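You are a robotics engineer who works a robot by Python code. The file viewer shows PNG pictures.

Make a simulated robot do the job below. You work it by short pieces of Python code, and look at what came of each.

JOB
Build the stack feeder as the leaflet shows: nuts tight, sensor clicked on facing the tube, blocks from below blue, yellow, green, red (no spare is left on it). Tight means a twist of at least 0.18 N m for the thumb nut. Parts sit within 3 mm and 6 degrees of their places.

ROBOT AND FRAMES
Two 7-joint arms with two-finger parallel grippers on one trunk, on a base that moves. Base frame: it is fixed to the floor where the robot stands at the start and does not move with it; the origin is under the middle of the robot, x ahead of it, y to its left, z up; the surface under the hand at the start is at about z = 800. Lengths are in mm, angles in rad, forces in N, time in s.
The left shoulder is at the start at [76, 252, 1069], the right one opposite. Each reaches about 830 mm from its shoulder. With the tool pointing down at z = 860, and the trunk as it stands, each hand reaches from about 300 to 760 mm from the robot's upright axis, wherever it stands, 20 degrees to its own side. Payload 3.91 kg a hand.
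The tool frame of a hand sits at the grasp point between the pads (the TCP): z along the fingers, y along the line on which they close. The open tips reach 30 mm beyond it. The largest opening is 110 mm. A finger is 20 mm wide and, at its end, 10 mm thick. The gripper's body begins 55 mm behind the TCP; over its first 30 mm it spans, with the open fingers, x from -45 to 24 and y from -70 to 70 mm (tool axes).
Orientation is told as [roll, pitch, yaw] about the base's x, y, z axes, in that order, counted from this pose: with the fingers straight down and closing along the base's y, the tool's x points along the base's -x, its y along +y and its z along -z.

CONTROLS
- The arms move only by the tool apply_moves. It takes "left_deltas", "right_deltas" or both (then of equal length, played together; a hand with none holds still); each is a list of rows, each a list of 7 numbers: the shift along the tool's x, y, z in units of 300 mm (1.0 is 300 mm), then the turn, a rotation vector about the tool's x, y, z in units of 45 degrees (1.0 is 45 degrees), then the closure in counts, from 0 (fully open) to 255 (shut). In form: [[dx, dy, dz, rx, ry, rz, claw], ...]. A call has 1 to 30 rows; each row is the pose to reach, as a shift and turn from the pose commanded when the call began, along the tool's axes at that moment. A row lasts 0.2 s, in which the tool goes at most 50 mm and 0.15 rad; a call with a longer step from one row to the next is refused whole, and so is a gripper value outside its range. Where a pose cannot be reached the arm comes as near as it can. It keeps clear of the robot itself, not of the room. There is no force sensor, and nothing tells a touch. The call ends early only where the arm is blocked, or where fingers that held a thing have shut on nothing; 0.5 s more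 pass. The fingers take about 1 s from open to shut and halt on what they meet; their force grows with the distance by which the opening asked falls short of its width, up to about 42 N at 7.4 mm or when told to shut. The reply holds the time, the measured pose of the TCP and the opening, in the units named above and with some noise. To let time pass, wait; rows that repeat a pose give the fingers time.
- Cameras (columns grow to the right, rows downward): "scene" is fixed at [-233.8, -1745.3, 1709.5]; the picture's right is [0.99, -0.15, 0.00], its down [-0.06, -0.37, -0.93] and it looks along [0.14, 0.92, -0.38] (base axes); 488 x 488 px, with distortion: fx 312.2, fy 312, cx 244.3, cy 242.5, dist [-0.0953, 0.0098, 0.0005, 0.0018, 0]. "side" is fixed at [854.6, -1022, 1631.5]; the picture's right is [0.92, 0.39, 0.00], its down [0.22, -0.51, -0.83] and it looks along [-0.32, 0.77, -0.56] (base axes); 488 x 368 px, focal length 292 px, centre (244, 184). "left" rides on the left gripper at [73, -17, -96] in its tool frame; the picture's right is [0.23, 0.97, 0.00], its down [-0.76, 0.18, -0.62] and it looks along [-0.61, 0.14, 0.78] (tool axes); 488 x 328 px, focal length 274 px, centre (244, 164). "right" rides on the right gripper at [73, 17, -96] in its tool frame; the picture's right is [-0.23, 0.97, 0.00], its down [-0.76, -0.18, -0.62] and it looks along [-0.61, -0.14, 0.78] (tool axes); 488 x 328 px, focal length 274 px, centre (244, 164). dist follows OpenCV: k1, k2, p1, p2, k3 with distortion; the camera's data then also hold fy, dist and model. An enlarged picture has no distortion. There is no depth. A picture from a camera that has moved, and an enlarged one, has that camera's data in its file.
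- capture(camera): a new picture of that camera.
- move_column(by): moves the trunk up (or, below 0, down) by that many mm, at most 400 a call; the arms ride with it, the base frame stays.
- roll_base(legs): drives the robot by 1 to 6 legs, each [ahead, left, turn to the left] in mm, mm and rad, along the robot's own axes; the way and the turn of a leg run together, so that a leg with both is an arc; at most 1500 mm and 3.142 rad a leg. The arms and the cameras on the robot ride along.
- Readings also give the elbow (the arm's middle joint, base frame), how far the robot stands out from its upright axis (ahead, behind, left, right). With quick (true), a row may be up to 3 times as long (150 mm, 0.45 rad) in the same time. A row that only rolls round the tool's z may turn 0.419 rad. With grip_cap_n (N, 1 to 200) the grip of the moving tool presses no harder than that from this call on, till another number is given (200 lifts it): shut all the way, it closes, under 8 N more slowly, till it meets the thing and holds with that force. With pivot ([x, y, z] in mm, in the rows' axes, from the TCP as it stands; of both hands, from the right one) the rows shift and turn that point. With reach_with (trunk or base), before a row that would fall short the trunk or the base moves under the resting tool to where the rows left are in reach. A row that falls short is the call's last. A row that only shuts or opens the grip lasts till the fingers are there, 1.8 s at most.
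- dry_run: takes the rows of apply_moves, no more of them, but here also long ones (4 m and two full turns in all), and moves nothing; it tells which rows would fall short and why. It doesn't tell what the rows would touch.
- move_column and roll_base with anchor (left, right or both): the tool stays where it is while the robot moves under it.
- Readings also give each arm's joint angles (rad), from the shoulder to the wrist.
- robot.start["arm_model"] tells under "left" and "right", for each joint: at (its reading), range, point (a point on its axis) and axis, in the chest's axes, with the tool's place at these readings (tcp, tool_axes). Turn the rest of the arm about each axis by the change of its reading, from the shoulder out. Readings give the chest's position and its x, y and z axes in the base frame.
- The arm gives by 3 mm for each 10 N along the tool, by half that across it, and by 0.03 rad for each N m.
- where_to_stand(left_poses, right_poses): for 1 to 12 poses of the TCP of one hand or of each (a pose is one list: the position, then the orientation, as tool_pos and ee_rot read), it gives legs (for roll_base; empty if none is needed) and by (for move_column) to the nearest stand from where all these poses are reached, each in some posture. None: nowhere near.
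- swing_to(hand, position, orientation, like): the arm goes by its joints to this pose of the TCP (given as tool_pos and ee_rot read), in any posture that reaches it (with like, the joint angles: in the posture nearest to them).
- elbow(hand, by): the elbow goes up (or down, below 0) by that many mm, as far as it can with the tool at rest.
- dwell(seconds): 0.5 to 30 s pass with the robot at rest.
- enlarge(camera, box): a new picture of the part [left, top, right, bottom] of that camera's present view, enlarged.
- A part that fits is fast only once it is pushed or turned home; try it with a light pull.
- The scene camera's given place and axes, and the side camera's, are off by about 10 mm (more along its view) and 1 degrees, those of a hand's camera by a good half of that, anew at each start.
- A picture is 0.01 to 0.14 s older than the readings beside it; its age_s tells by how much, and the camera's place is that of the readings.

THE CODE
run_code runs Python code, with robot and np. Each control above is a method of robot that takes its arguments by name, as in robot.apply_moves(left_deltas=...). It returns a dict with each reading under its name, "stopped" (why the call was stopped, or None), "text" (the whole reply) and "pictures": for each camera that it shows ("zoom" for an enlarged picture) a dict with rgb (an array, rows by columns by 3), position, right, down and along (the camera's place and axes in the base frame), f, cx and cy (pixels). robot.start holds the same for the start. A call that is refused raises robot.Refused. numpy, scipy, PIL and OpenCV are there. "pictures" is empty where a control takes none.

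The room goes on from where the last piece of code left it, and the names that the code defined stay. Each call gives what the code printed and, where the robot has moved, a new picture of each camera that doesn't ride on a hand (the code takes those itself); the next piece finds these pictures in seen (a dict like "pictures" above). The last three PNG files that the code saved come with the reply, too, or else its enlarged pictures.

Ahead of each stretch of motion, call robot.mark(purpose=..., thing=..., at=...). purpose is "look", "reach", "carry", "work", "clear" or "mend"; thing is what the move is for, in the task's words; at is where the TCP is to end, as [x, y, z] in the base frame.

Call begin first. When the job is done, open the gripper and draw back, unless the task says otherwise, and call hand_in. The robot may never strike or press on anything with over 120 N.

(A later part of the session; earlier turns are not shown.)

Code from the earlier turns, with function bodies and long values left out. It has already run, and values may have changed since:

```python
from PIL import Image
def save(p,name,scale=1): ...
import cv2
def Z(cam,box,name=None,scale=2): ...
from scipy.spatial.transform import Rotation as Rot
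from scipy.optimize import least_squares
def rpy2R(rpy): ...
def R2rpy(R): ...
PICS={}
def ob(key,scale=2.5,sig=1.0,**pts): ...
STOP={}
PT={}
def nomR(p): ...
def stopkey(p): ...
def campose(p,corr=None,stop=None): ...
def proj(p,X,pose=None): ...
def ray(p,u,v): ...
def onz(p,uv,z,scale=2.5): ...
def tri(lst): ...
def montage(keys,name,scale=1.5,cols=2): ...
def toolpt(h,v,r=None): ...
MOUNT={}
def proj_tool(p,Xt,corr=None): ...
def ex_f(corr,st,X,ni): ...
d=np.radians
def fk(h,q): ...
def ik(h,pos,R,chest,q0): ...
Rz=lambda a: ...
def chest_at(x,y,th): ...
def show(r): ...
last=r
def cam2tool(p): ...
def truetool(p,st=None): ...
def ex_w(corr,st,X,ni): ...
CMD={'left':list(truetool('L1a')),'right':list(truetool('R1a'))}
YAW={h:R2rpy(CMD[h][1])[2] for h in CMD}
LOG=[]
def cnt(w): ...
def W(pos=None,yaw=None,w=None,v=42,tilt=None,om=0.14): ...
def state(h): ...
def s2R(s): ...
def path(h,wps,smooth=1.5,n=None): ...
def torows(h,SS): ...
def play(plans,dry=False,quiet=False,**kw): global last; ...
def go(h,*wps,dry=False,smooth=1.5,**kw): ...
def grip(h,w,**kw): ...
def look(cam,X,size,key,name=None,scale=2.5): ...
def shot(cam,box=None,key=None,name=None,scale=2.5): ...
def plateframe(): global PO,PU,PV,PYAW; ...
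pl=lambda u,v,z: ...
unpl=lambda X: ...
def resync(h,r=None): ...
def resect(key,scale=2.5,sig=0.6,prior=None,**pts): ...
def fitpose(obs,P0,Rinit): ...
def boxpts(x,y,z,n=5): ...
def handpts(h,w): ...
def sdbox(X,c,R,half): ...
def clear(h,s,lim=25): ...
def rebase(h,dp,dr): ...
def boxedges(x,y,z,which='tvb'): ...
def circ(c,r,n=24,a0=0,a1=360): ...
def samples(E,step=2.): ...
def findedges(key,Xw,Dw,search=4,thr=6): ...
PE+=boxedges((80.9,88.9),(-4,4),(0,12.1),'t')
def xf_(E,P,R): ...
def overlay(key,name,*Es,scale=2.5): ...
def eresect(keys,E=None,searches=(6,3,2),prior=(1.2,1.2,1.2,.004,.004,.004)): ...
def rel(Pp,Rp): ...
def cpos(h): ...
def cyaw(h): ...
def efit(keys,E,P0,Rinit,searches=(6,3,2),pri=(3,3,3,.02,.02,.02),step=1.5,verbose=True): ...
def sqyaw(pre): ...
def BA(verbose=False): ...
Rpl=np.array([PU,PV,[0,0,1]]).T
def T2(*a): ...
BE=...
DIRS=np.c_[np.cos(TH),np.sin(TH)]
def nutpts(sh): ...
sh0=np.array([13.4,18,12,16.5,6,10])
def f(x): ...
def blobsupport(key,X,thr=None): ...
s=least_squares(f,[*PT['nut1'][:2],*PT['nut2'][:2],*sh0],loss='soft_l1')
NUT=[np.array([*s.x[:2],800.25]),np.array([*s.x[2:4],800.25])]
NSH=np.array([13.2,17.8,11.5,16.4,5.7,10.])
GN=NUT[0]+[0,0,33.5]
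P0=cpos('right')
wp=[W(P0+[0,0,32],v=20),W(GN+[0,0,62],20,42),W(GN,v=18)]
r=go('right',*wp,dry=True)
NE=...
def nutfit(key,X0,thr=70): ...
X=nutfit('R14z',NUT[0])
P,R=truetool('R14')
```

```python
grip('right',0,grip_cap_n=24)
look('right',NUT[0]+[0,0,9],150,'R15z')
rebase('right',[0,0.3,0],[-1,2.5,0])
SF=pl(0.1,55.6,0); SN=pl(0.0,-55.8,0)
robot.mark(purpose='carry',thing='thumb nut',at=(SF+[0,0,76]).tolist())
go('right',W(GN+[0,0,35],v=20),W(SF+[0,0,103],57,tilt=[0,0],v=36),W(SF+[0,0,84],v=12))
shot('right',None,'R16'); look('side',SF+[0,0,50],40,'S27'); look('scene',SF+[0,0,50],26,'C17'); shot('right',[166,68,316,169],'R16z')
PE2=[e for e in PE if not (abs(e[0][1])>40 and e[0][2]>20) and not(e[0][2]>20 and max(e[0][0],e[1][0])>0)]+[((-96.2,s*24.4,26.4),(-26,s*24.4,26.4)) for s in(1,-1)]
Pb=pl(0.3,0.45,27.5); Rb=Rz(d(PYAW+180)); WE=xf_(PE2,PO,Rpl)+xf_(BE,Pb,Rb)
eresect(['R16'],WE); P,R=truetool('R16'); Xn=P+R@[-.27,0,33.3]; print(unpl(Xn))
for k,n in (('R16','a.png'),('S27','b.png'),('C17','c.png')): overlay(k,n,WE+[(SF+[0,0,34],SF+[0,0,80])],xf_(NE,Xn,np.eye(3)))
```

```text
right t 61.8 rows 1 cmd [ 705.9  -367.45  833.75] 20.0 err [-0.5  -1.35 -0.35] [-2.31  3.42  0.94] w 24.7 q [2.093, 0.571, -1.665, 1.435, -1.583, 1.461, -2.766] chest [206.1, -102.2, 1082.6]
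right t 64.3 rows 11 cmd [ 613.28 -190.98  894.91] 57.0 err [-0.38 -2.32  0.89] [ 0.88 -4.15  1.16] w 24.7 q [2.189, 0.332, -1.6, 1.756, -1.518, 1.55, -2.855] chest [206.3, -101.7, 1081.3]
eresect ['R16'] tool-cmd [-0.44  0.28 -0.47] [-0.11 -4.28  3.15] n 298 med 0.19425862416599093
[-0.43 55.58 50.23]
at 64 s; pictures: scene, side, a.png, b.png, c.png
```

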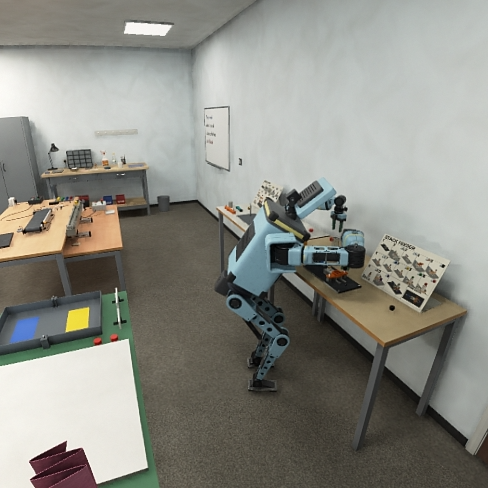

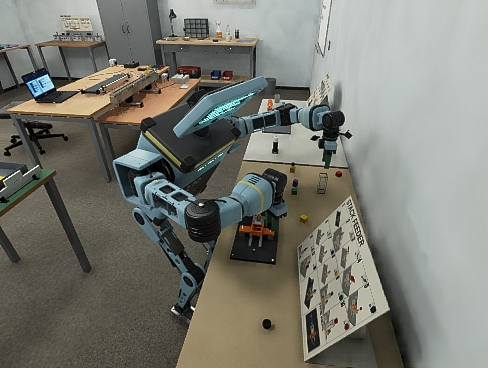

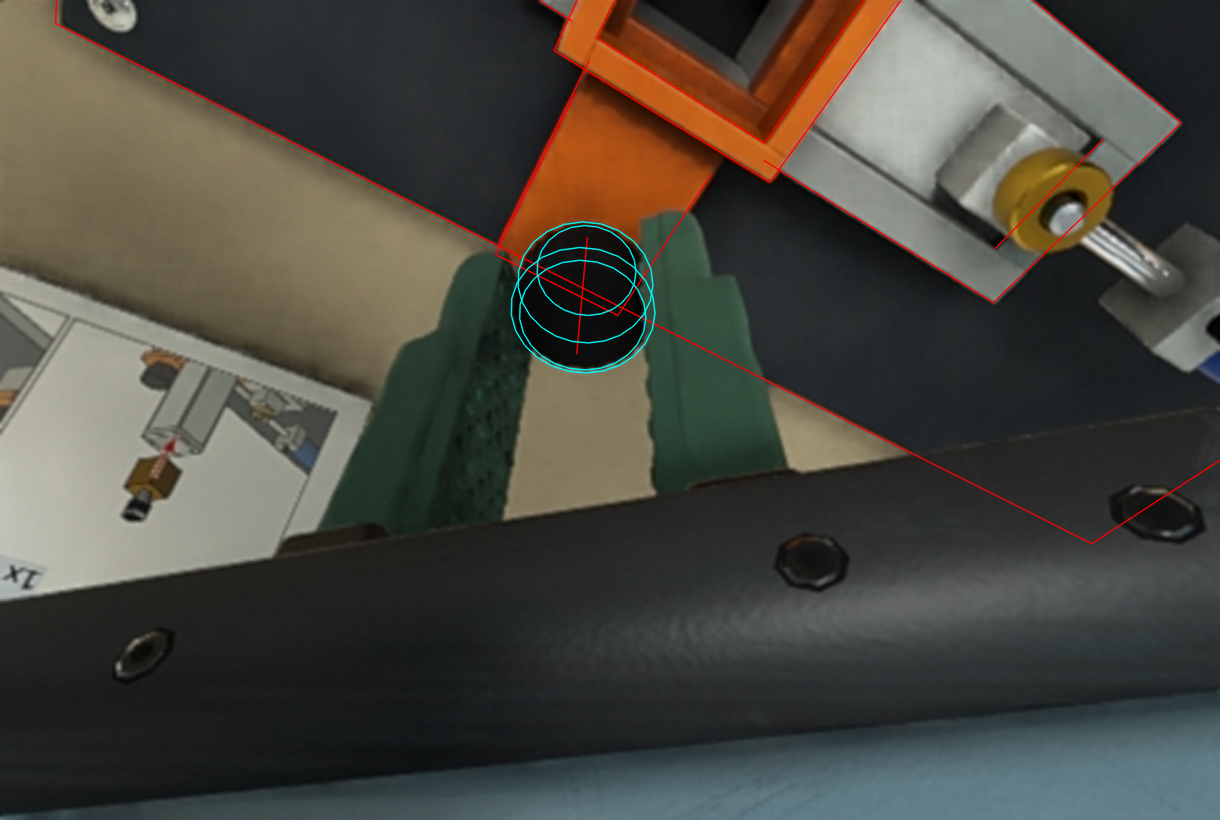

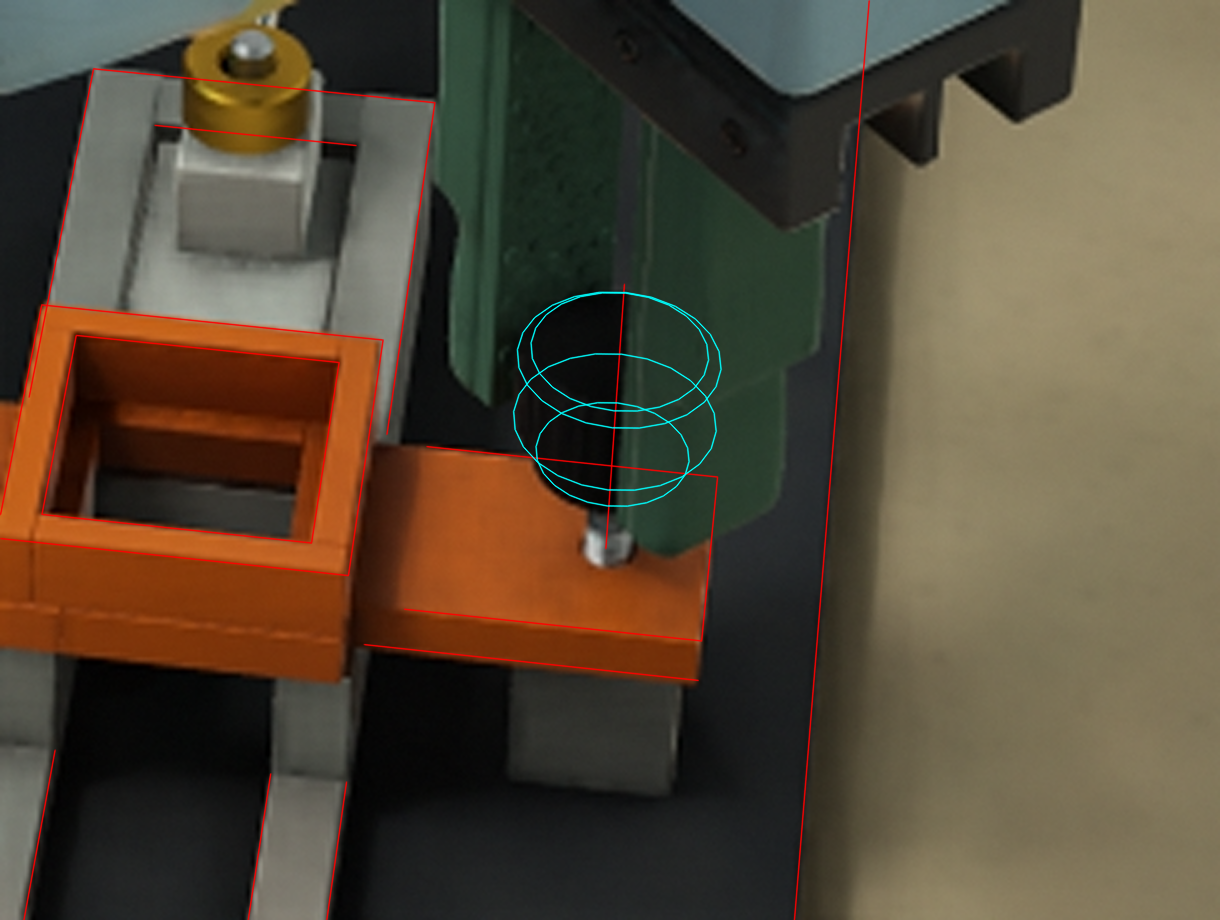

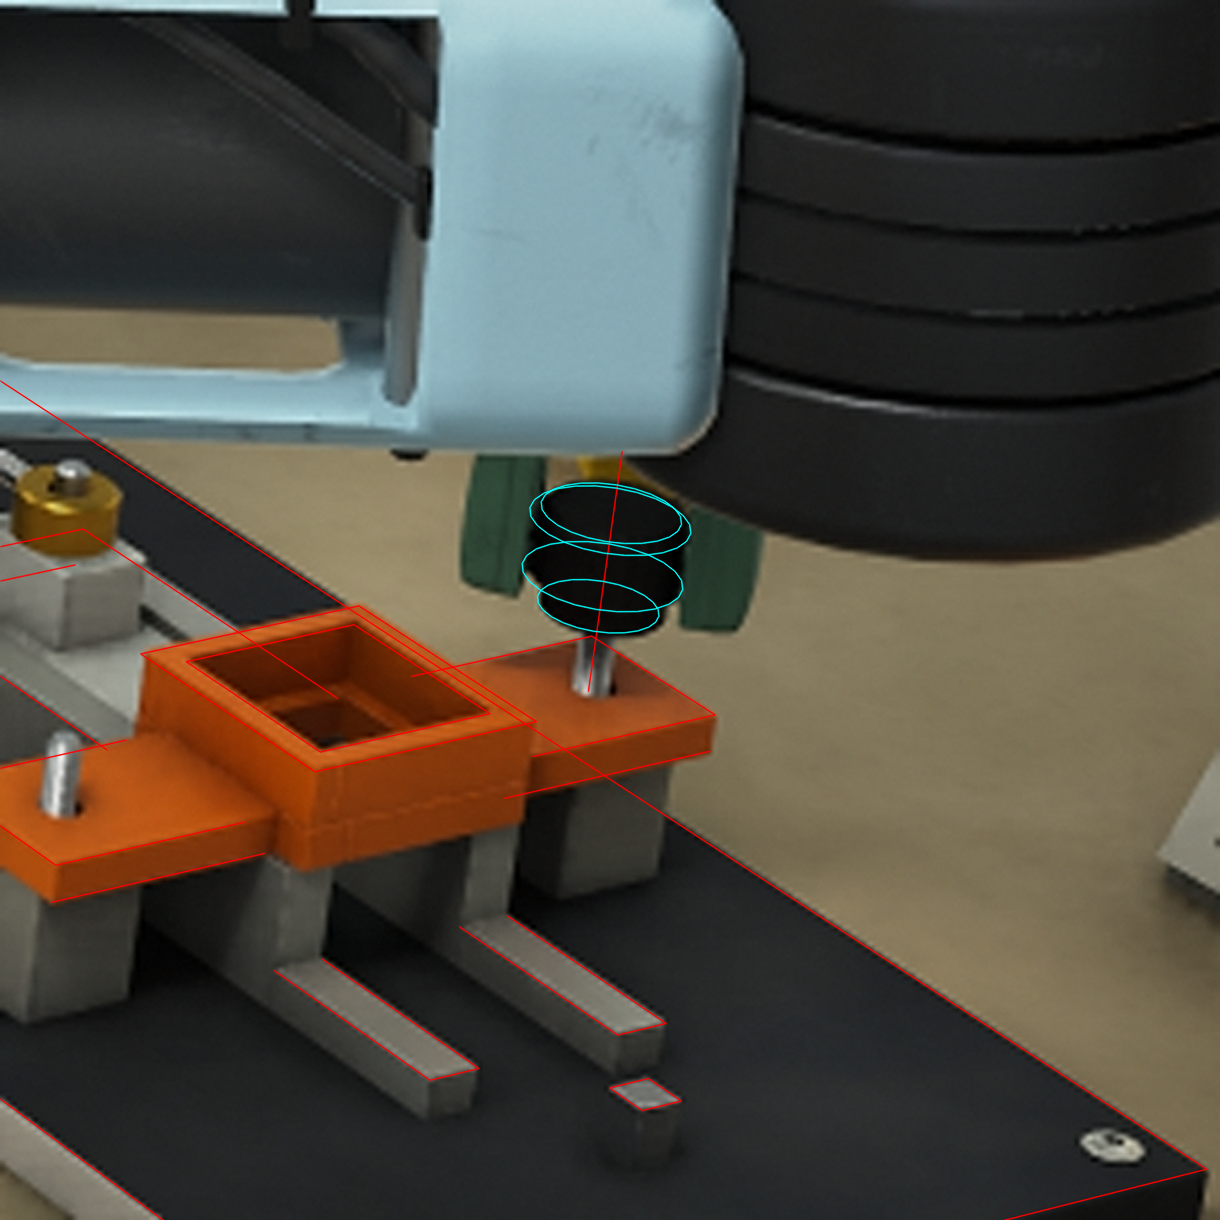

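```python
NLOG=[]
def nutcheck(S,tag,pics=True):
    k='Rn%d'%len(NLOG); shot('right',None,k); sk=stopkey(PICS[k])
    g=PICS[k]['given']; dr=Rot.from_matrix(g[1]@CMD['right'][1].T).as_rotvec(); o=MOUNT['right'][0]
    STOP[sk]=np.r_[np.array([0,0,g[0][2]-cpos('right')[2]])+(g[1]-CMD['right'][1])@o,dr]
    eresect([k],WE,prior=(1.2,1.2,4,.005,.005,.02)); P,R=truetool(k)
    print(tag,'tool rel stud',unpl(P)-unpl(S),'cmd z',round(cpos('right')[2]-PO[2],2),'j7',last['right_joint angles'][6],'j7+yaw',round(last['right_joint angles'][6]+YAW['right'],4))
    NLOG.append((k,tag,P,R))
    if pics:
        overlay(k,'a.png',WE,scale=2); look('scene',S+[0,0,45],26,k+'C','b.png',2); shot('right',[166,68,316,169],k+'z','c.png',2)
    return P,R
P0=cpos('right')
go('right',W(P0+PU*.3+[0,0,-1.2],v=3),W(P0+PU*.3+[0,0,-8],v=3))
nutcheck(SF,'down8');
```

```text
right t 65.5 rows 5 cmd [ 613.36 -191.27  886.91] 57.0 err [ 0.34 -1.83  1.09] [ 2.56 -5.24  1.15] w 24.7 q [2.187, 0.332, -1.623, 1.758, -1.524, 1.525, -2.855] chest [206.4, -101.7, 1081.3]
eresect ['Rn0'] tool-cmd [-0.46  0.38 -0.33] [-2.22 -4.73  1.93] n 286 med 0.19060705195515298
down8 tool rel stud [-0.18 -0.35 75.67] cmd z 76.0 j7 -2.855 j7+yaw -1.8602
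at 66 s; pictures: scene, side, a.png, b.png, c.png
```

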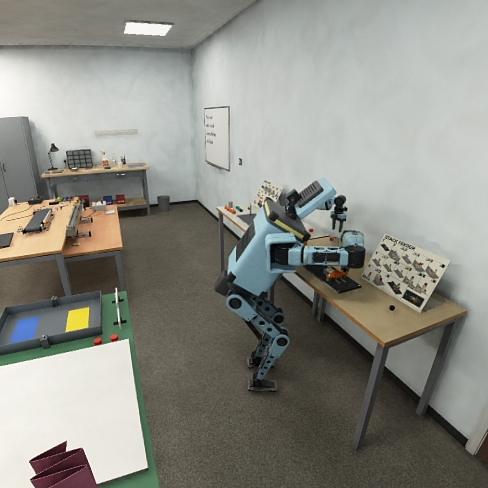

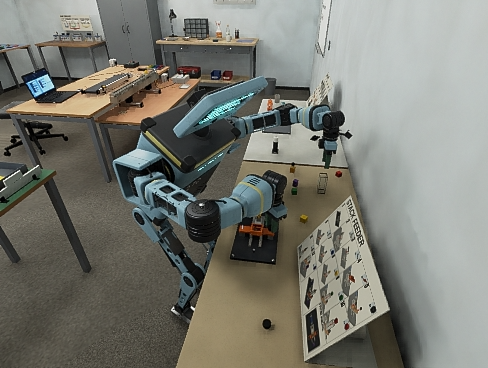

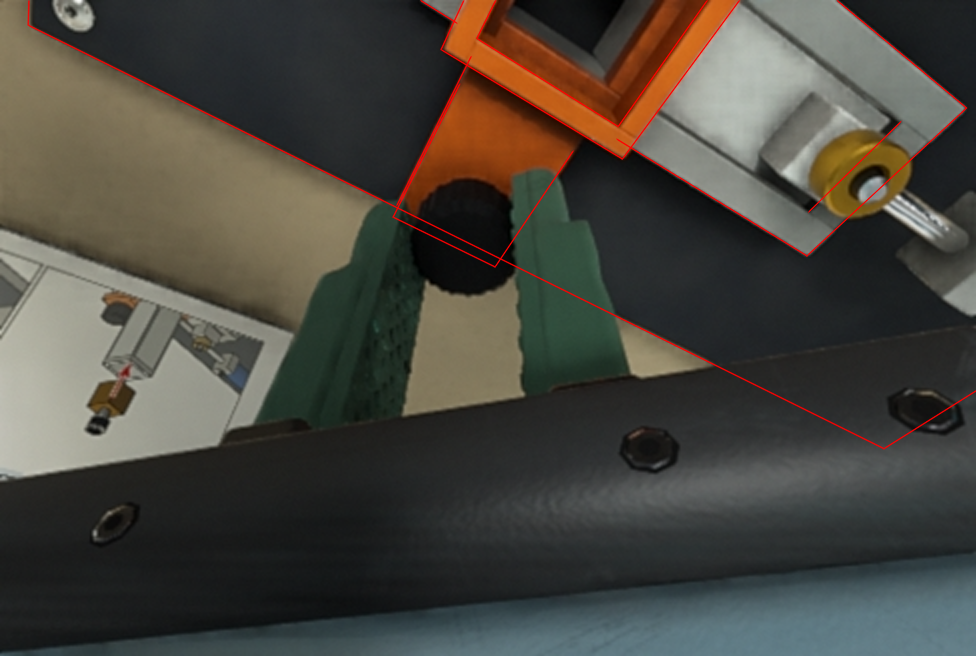

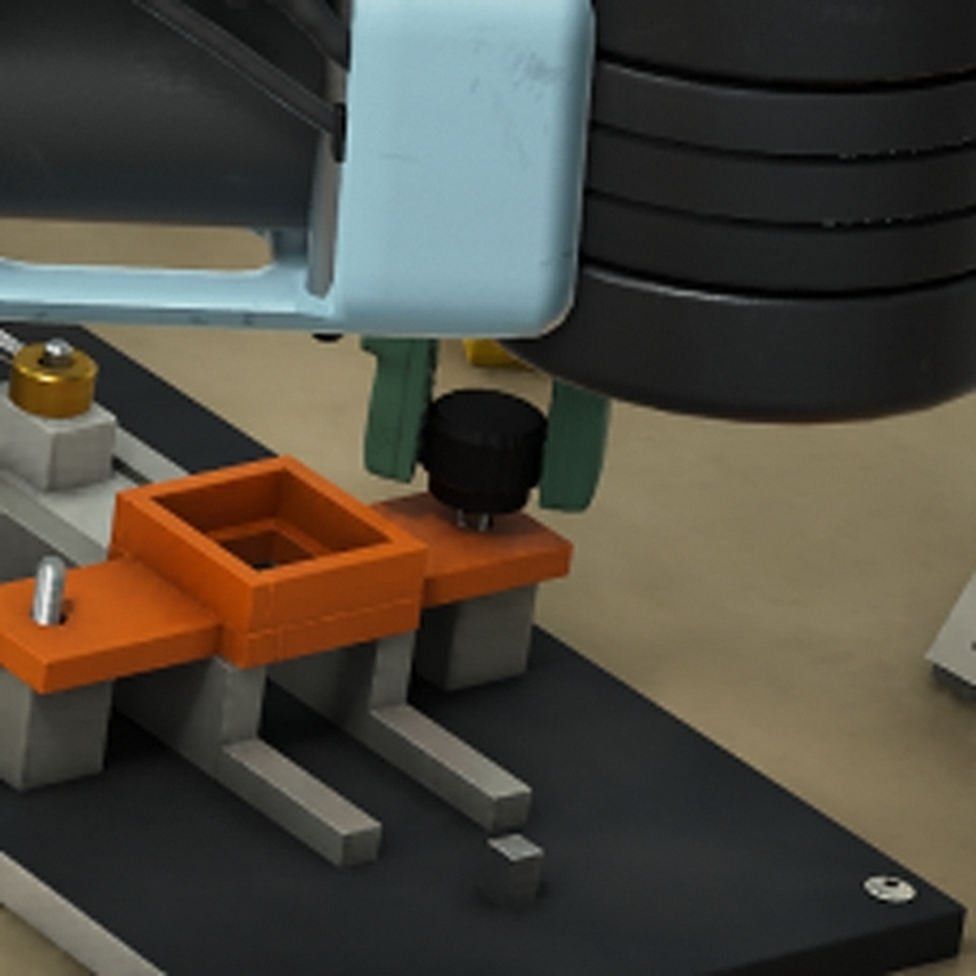

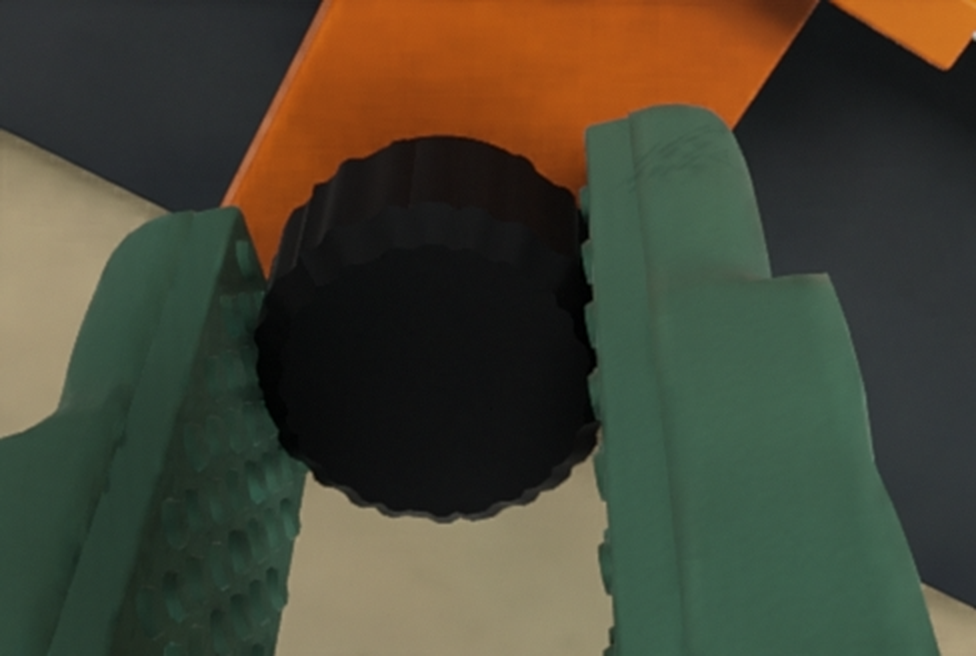

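```python
go('right',W(cpos('right')+[0,0,-6.5],v=3))
nutcheck(SF,'down');
```

```text
right t 66.5 rows 4 cmd [ 613.36 -191.27  880.41] 57.0 err [-0.46 -0.13  3.69] [ 2.31 -7.46  1.15] w 24.7 q [2.18, 0.332, -1.627, 1.758, -1.531, 1.52, -2.855] chest [206.0, -101.5, 1081.4]
eresect ['Rn1'] tool-cmd [-0.45  0.94  2.61] [ 2.82 -5.7   3.53] n 280 med 0.21982797965503637
down tool rel stud [-0.72 -0.2  72.11] cmd z 69.5 j7 -2.855 j7+yaw -1.8602
at 67 s; pictures: scene, side, a.png, b.png, c.png
```

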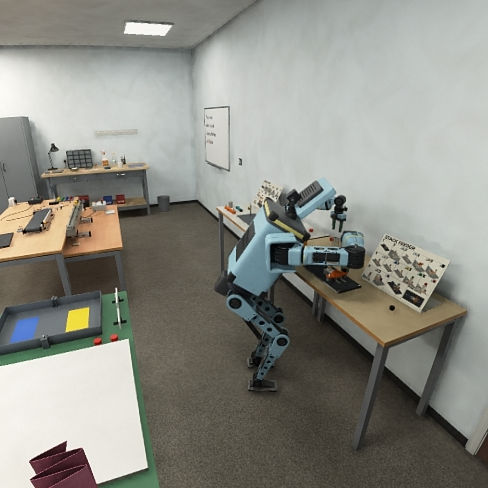

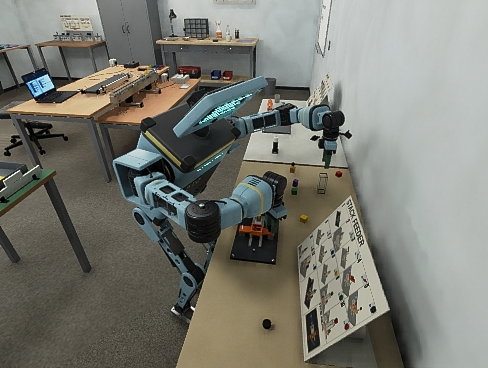

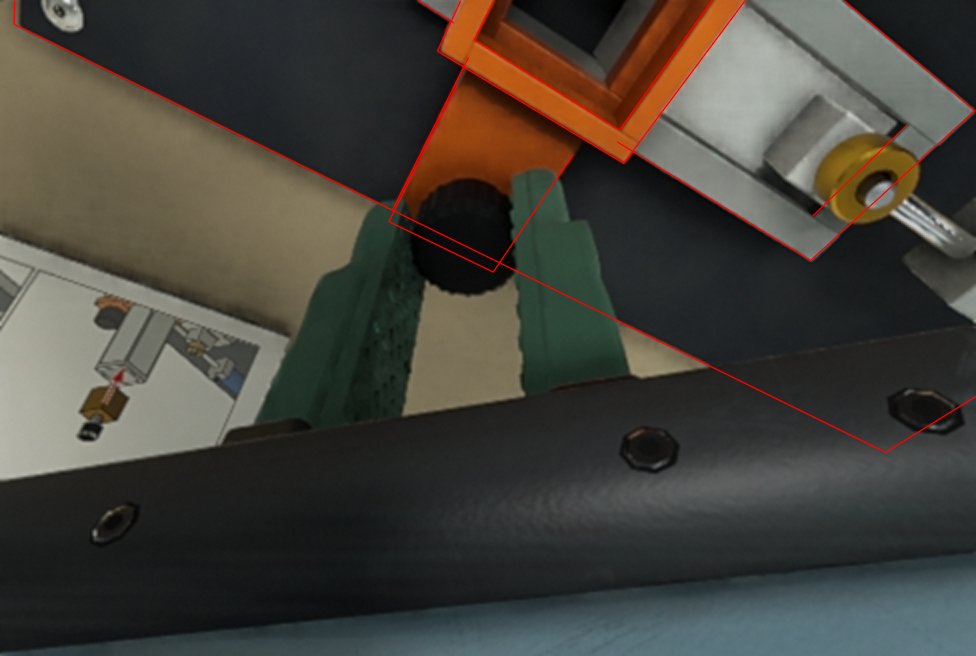

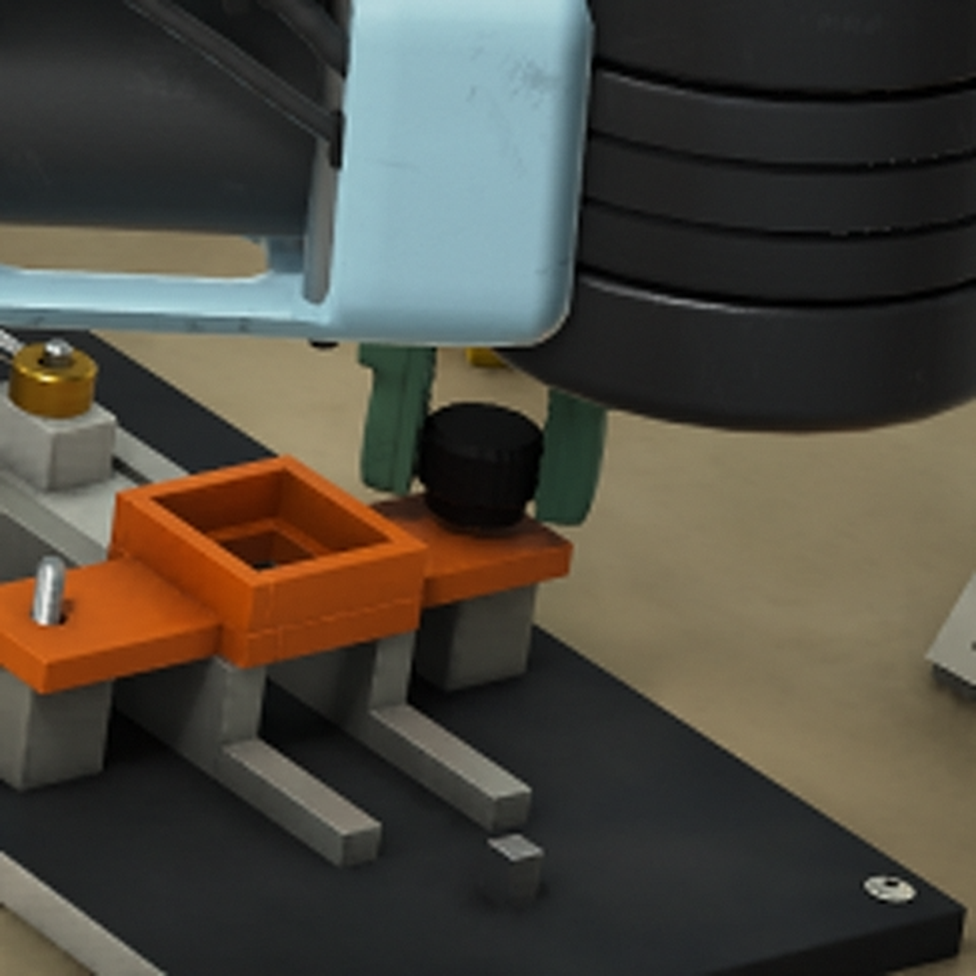

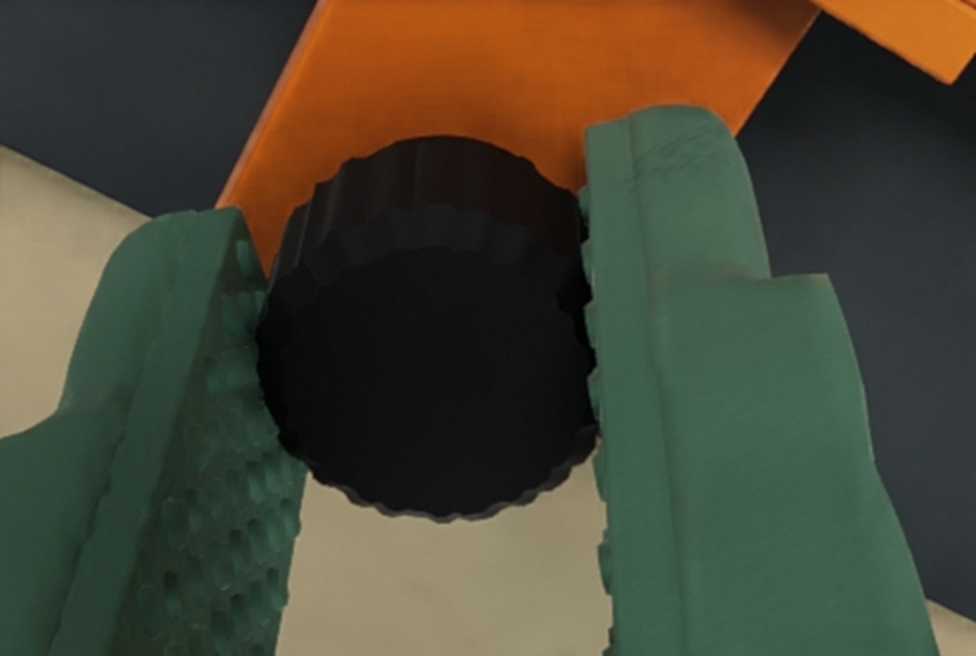

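```python
def rollrows(h,ang,step=0.38,s0=None):
    s=state(h) if s0 is None else s0; n=int(np.ceil(abs(ang)/step)); S=np.repeat(s[None],n,0); S[:,3]+=ang*np.arange(1,n+1)/n; return S
S=rollrows('right',-5.72)
r=play({'right':S},dry=True)
if 'every row' in r['text']:
    robot.mark(purpose='work',thing='thumb nut',at=cpos('right').tolist())
    play({'right':S})
    nutcheck(SF,'turn1')
```

```text
16 rows; dry: every row is in reach
right t 70.1 rows 16 cmd [ 613.36 -191.27  880.41] -270.73 err [-0.36 -0.73  2.69] [-2.    0.02  4.98] w 24.6 q [2.279, 0.316, -1.752, 1.752, -1.449, 1.414, 2.848] chest [204.7, -102.1, 1083.1]
eresect ['Rn2'] tool-cmd [-0.42  0.84  1.18] [ 4.92 -2.94 11.21] n 334 med 0.23138754003541911
turn1 tool rel stud [-0.62 -0.2  70.68] cmd z 69.5 j7 2.848 j7+yaw -1.8772
at 70 s; pictures: scene, side, a.png, b.png, c.png
```

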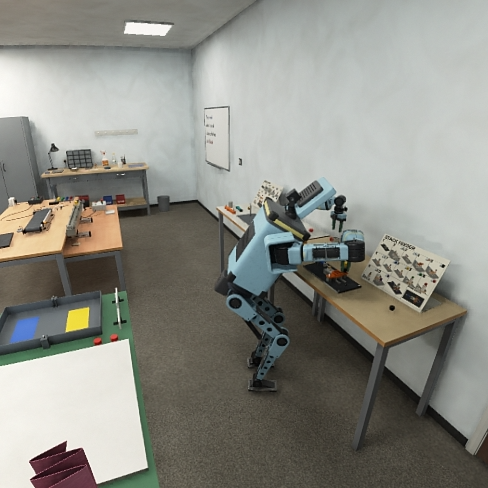

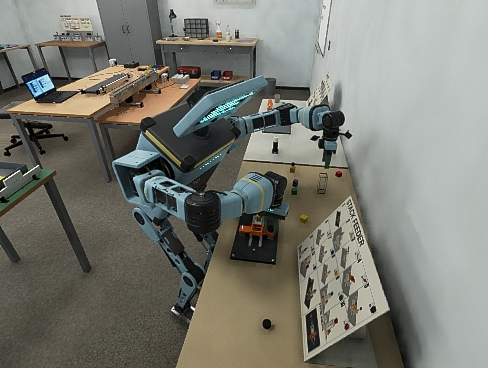

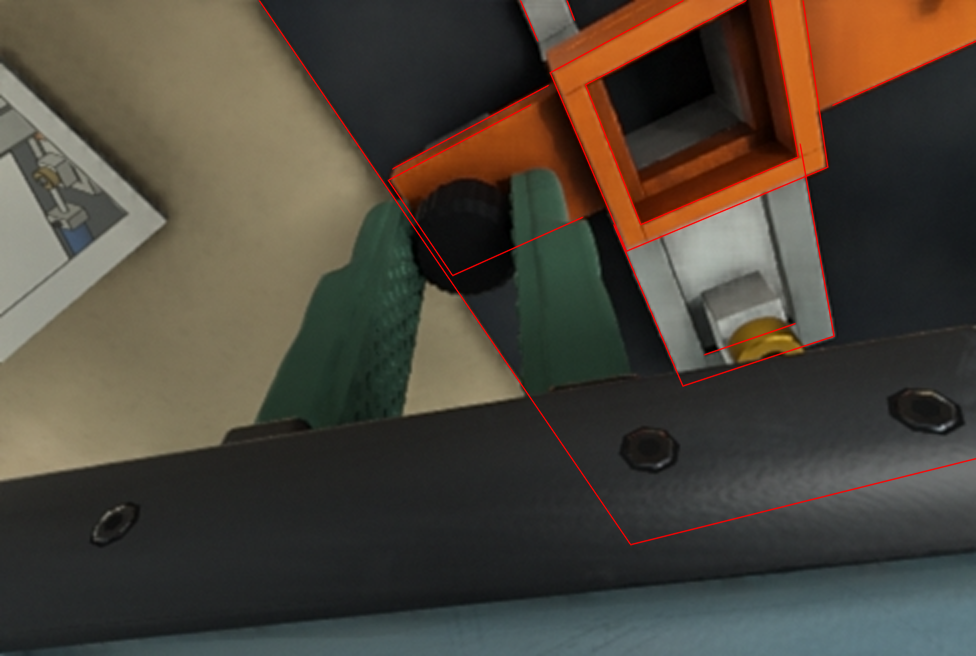

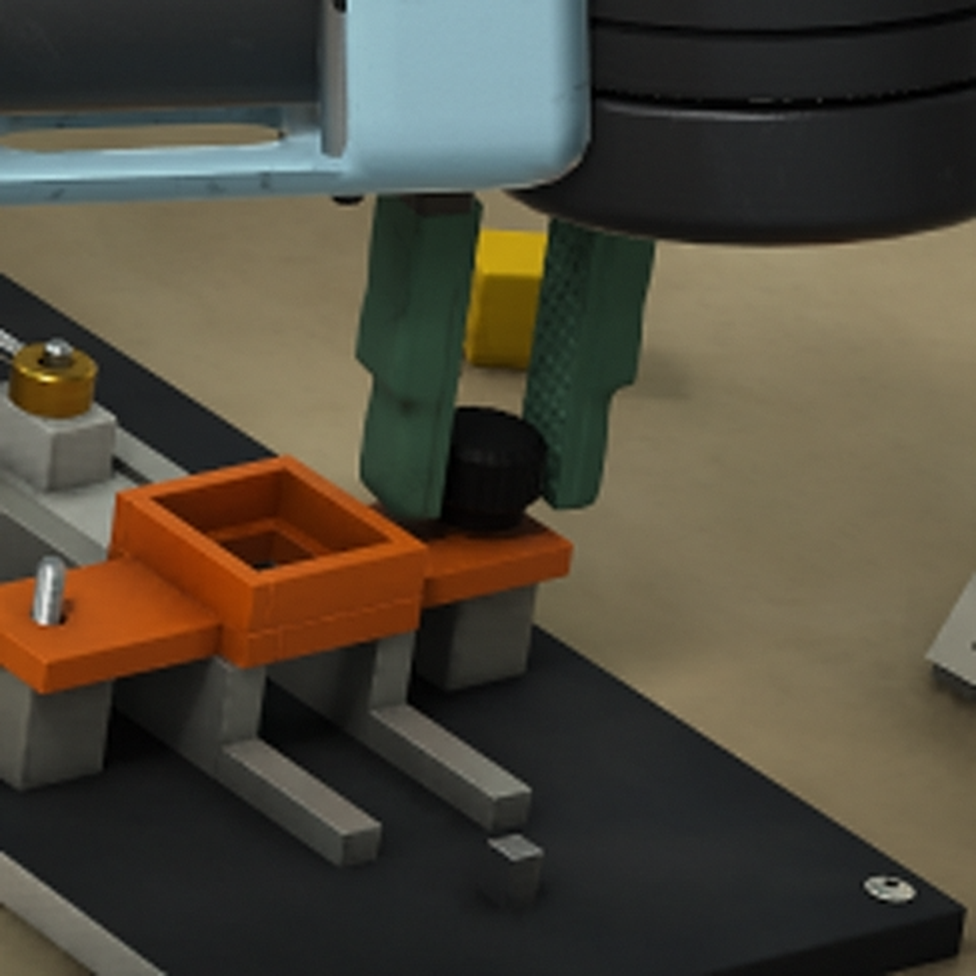

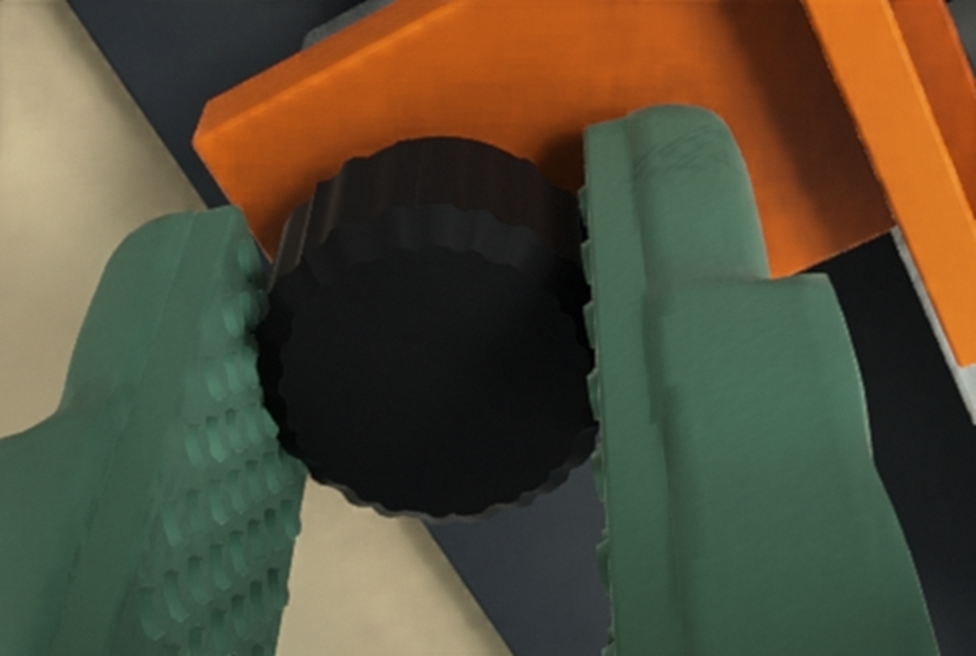

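```python
def regrip(h,ang,dp=None):
    s=state(h); s[6]=32; S=[s[None].copy()]
    U=rollrows(h,ang,0.41,s); S.append(U); s=U[-1].copy()
    if dp is not None: s[:3]+=dp; S.append(s[None].copy())
    s[6]=0; S.append(s[None].copy()); return play({h:np.vstack(S)})
def bright(keys,name):
    ims=[(255*np.clip(PICS[k]['rgb'][40:290,90:340]/90.,0,1)**.8).astype(np.uint8) for k in keys]
    Image.fromarray(cv2.resize(np.hstack(ims),None,fx=2.4,fy=2.4,interpolation=cv2.INTER_CUBIC)).save(name)
regrip('right',5.72); nutcheck(SF,'regrip1')
play({'right':rollrows('right',-5.72)}); nutcheck(SF,'turn2')
bright([NLOG[-2][0]+'z',NLOG[-1][0]+'z'],'c.png')
```

```text
right t 75.0 rows 16 cmd [ 613.36 -191.27  880.41] 57.0 err [-1.16 -1.23 -0.41] [ 1.43 -3.31  1.16] w 24.6 q [2.175, 0.333, -1.627, 1.759, -1.534, 1.52, -2.855] chest [206.0, -102.3, 1081.1]
eresect ['Rn3'] tool-cmd [-0.88  0.08 -0.26] [-2.78 -2.58  1.38] n 282 med 0.21127968205629255
regrip1 tool rel stud [ 0.   -0.83 69.24] cmd z 69.5 j7 -2.855 j7+yaw -1.8602
right t 78.6 rows 16 cmd [ 613.36 -191.27  880.41] -270.73 err [ 0.04 -2.23 -1.51] [-0.06 -4.   -2.02] w 24.6 q [2.271, 0.321, -1.749, 1.759, -1.463, 1.414, 2.861] chest [206.7, -102.7, 1082.1]
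eresect ['Rn4'] tool-cmd [-0.31  0.01 -1.79] [ 6.73 -5.19  4.25] n 318 med 0.260926679397407
turn2 tool rel stud [ 0.21 -0.3  67.71] cmd z 69.5 j7 2.861 j7+yaw -1.8642
at 79 s; pictures: scene, side, a.png, b.png, c.png
```

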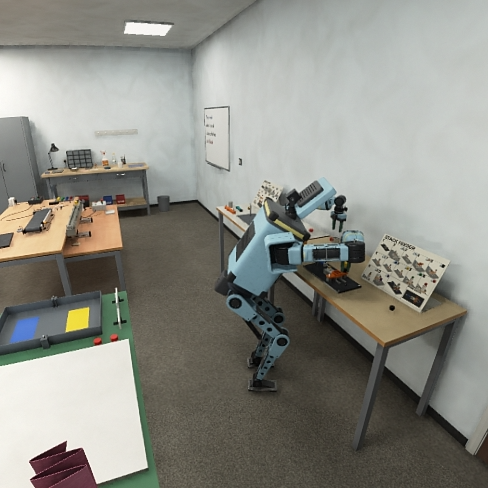

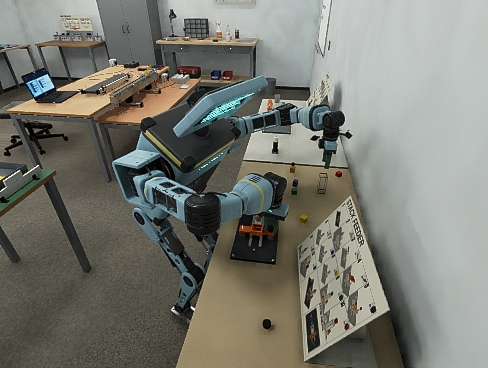

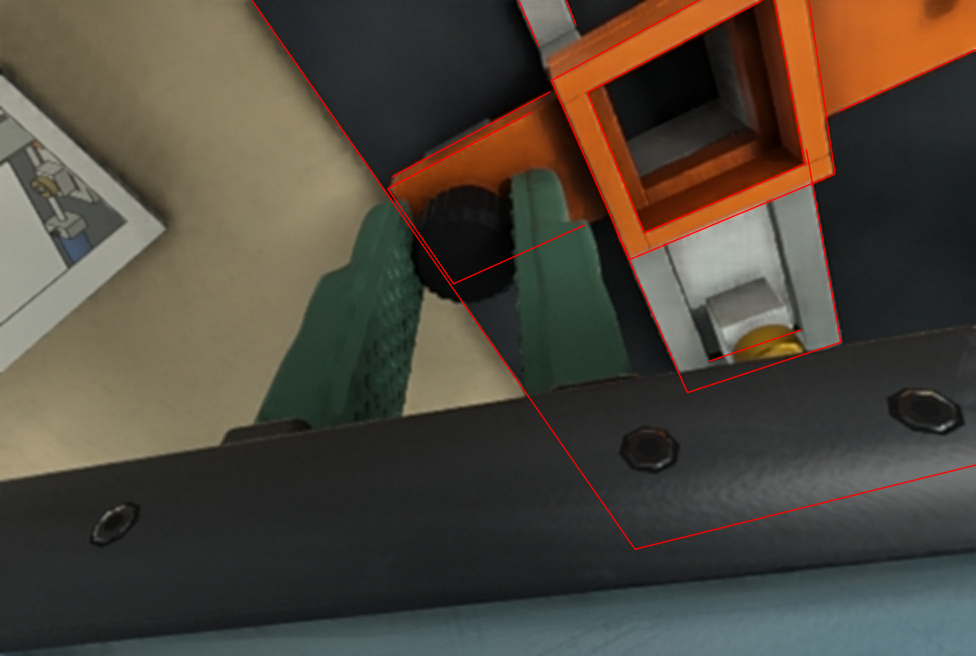

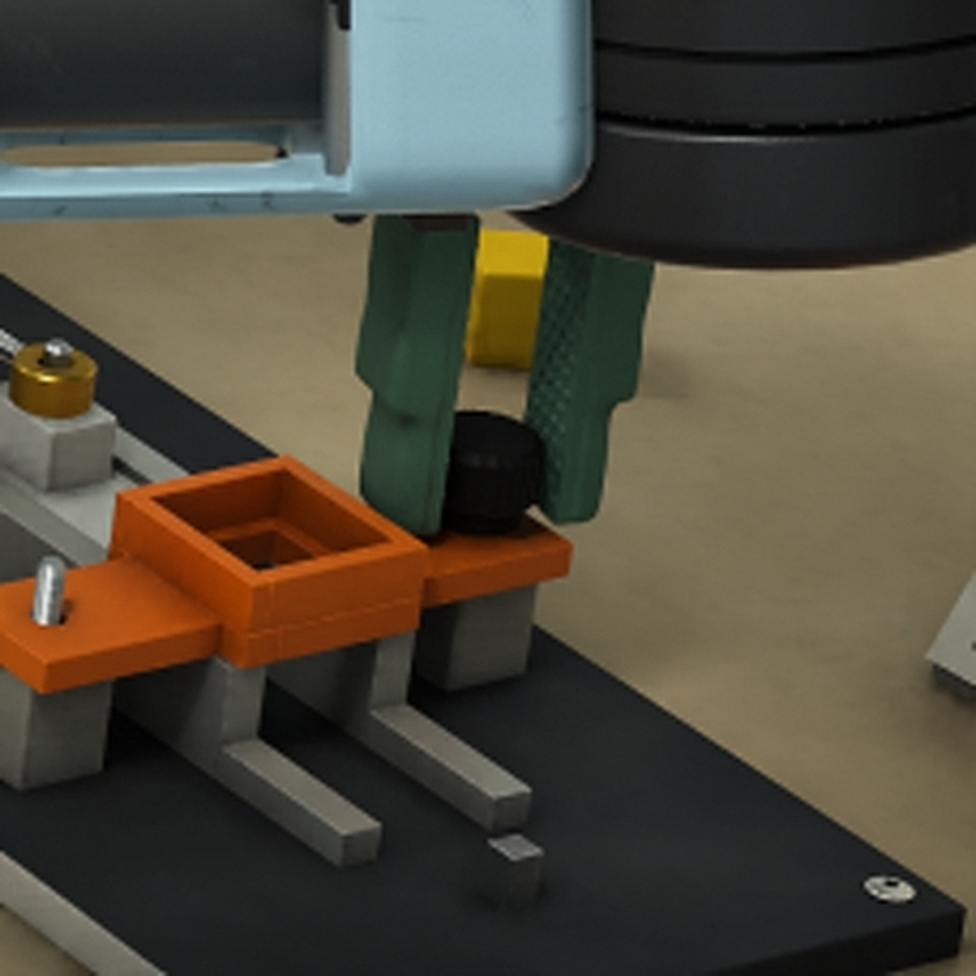

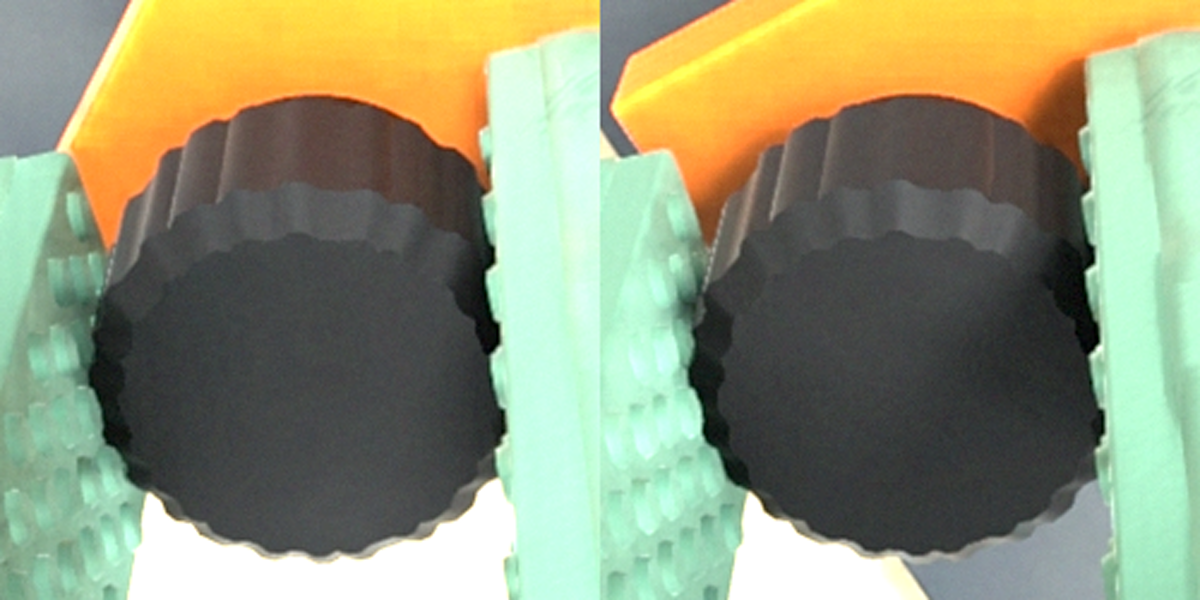

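```python
def fkerr(h='right'):
    p,Rq,_=fk(h,np.array(last[h+'_joint angles'])); Rw=CHR@Rq
    return Rot.from_matrix(Rw@CMD[h][1].T).as_rotvec()*1000
CHR=np.array(last['chest axes']).T; u_,_,vt_=np.linalg.svd(CHR); CHR=u_@vt_
for h,s,r_ in LOG[-8:]:
    print(np.degrees(s[3]).round(),Rot.from_matrix(CHR@fk(h,np.array(r_[h+'_joint angles']))[1]@s2R(s).T).as_rotvec()*1000)
def stroke(S,tag,parts,lim=11):
    for a in parts:
        play({'right':rollrows('right',-a)}); e=fkerr(); print('  fk lag',e)
        if e[2]>lim: break
    nutcheck(S,tag); bright([NLOG[-2][0]+'z',NLOG[-1][0]+'z'],'c.png')
regrip('right',5.72); nutcheck(SF,'regrip2')
stroke(SF,'turn3',[2.72,1.5,1.5])
```

```text
20.0 [-1.69  3.31 -0.46]
20.0 [-3.18  1.99 -0.24]
57.0 [-0.01 -6.22 -0.33]
57.0 [ 2.02 -6.54  0.6 ]
57.0 [ 2.25 -5.91  0.71]
-271.0 [ 0.91 -0.85  7.15]
57.0 [ 2.13 -3.79  0.85]
-271.0 [ 0.93 -6.32 -1.33]
right t 83.3 rows 16 cmd [ 613.36 -191.27  880.41] 57.0 err [-0.16 -0.93 -0.41] [ 2.82 -3.01  5.16] w 24.7 q [2.169, 0.332, -1.62, 1.758, -1.538, 1.525, -2.859] chest [205.1, -102.0, 1080.5]
eresect ['Rn5'] tool-cmd [-0.72  0.55 -0.71] [ 3.7  -2.57  5.98] n 278 med 0.1798990880327681
regrip2 tool rel stud [-0.41 -0.56 68.79] cmd z 69.5 j7 -2.859 j7+yaw -1.8642
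right t 85.5 rows 8 cmd [ 613.36 -191.27  880.41] -98.84 err [-1.46  0.37 -0.01] [ 5.17 -5.85  3.15] w 24.7 q [2.215, 0.328, -1.676, 1.759, -1.504, 1.471, -0.136] chest [205.2, -101.6, 1080.7]
  fk lag [ 8.1  -6.32  1.64]
right t 87.0 rows 4 cmd [ 613.36 -191.27  880.41] -184.79 err [ 1.64 -0.23 -0.31] [-0.34 -3.99 -5.02] w 24.7 q [2.243, 0.325, -1.702, 1.758, -1.484, 1.457, 1.368] chest [206.7, -100.6, 1078.4]
  fk lag [-0.06 -7.35 -4.86]
right t 88.1 rows 4 cmd [ 613.36 -191.27  880.41] -270.73 err [-0.26 -1.53 -2.21] [-1.    0.01 -1.02] w 24.7 q [2.286, 0.318, -1.763, 1.758, -1.447, 1.405, 2.859] chest [206.4, -101.0, 1081.3]
  fk lag [-0.74 -2.6  -1.9 ]
eresect ['Rn6'] tool-cmd [-0.32  0.5  -2.05] [ 7.17 -2.63  3.07] n 321 med 0.26296763000533385
turn3 tool rel stud [-0.26 -0.18 67.45] cmd z 69.5 j7 2.859 j7+yaw -1.8662
at 88 s; pictures: scene, side, a.png, b.png, c.png
```

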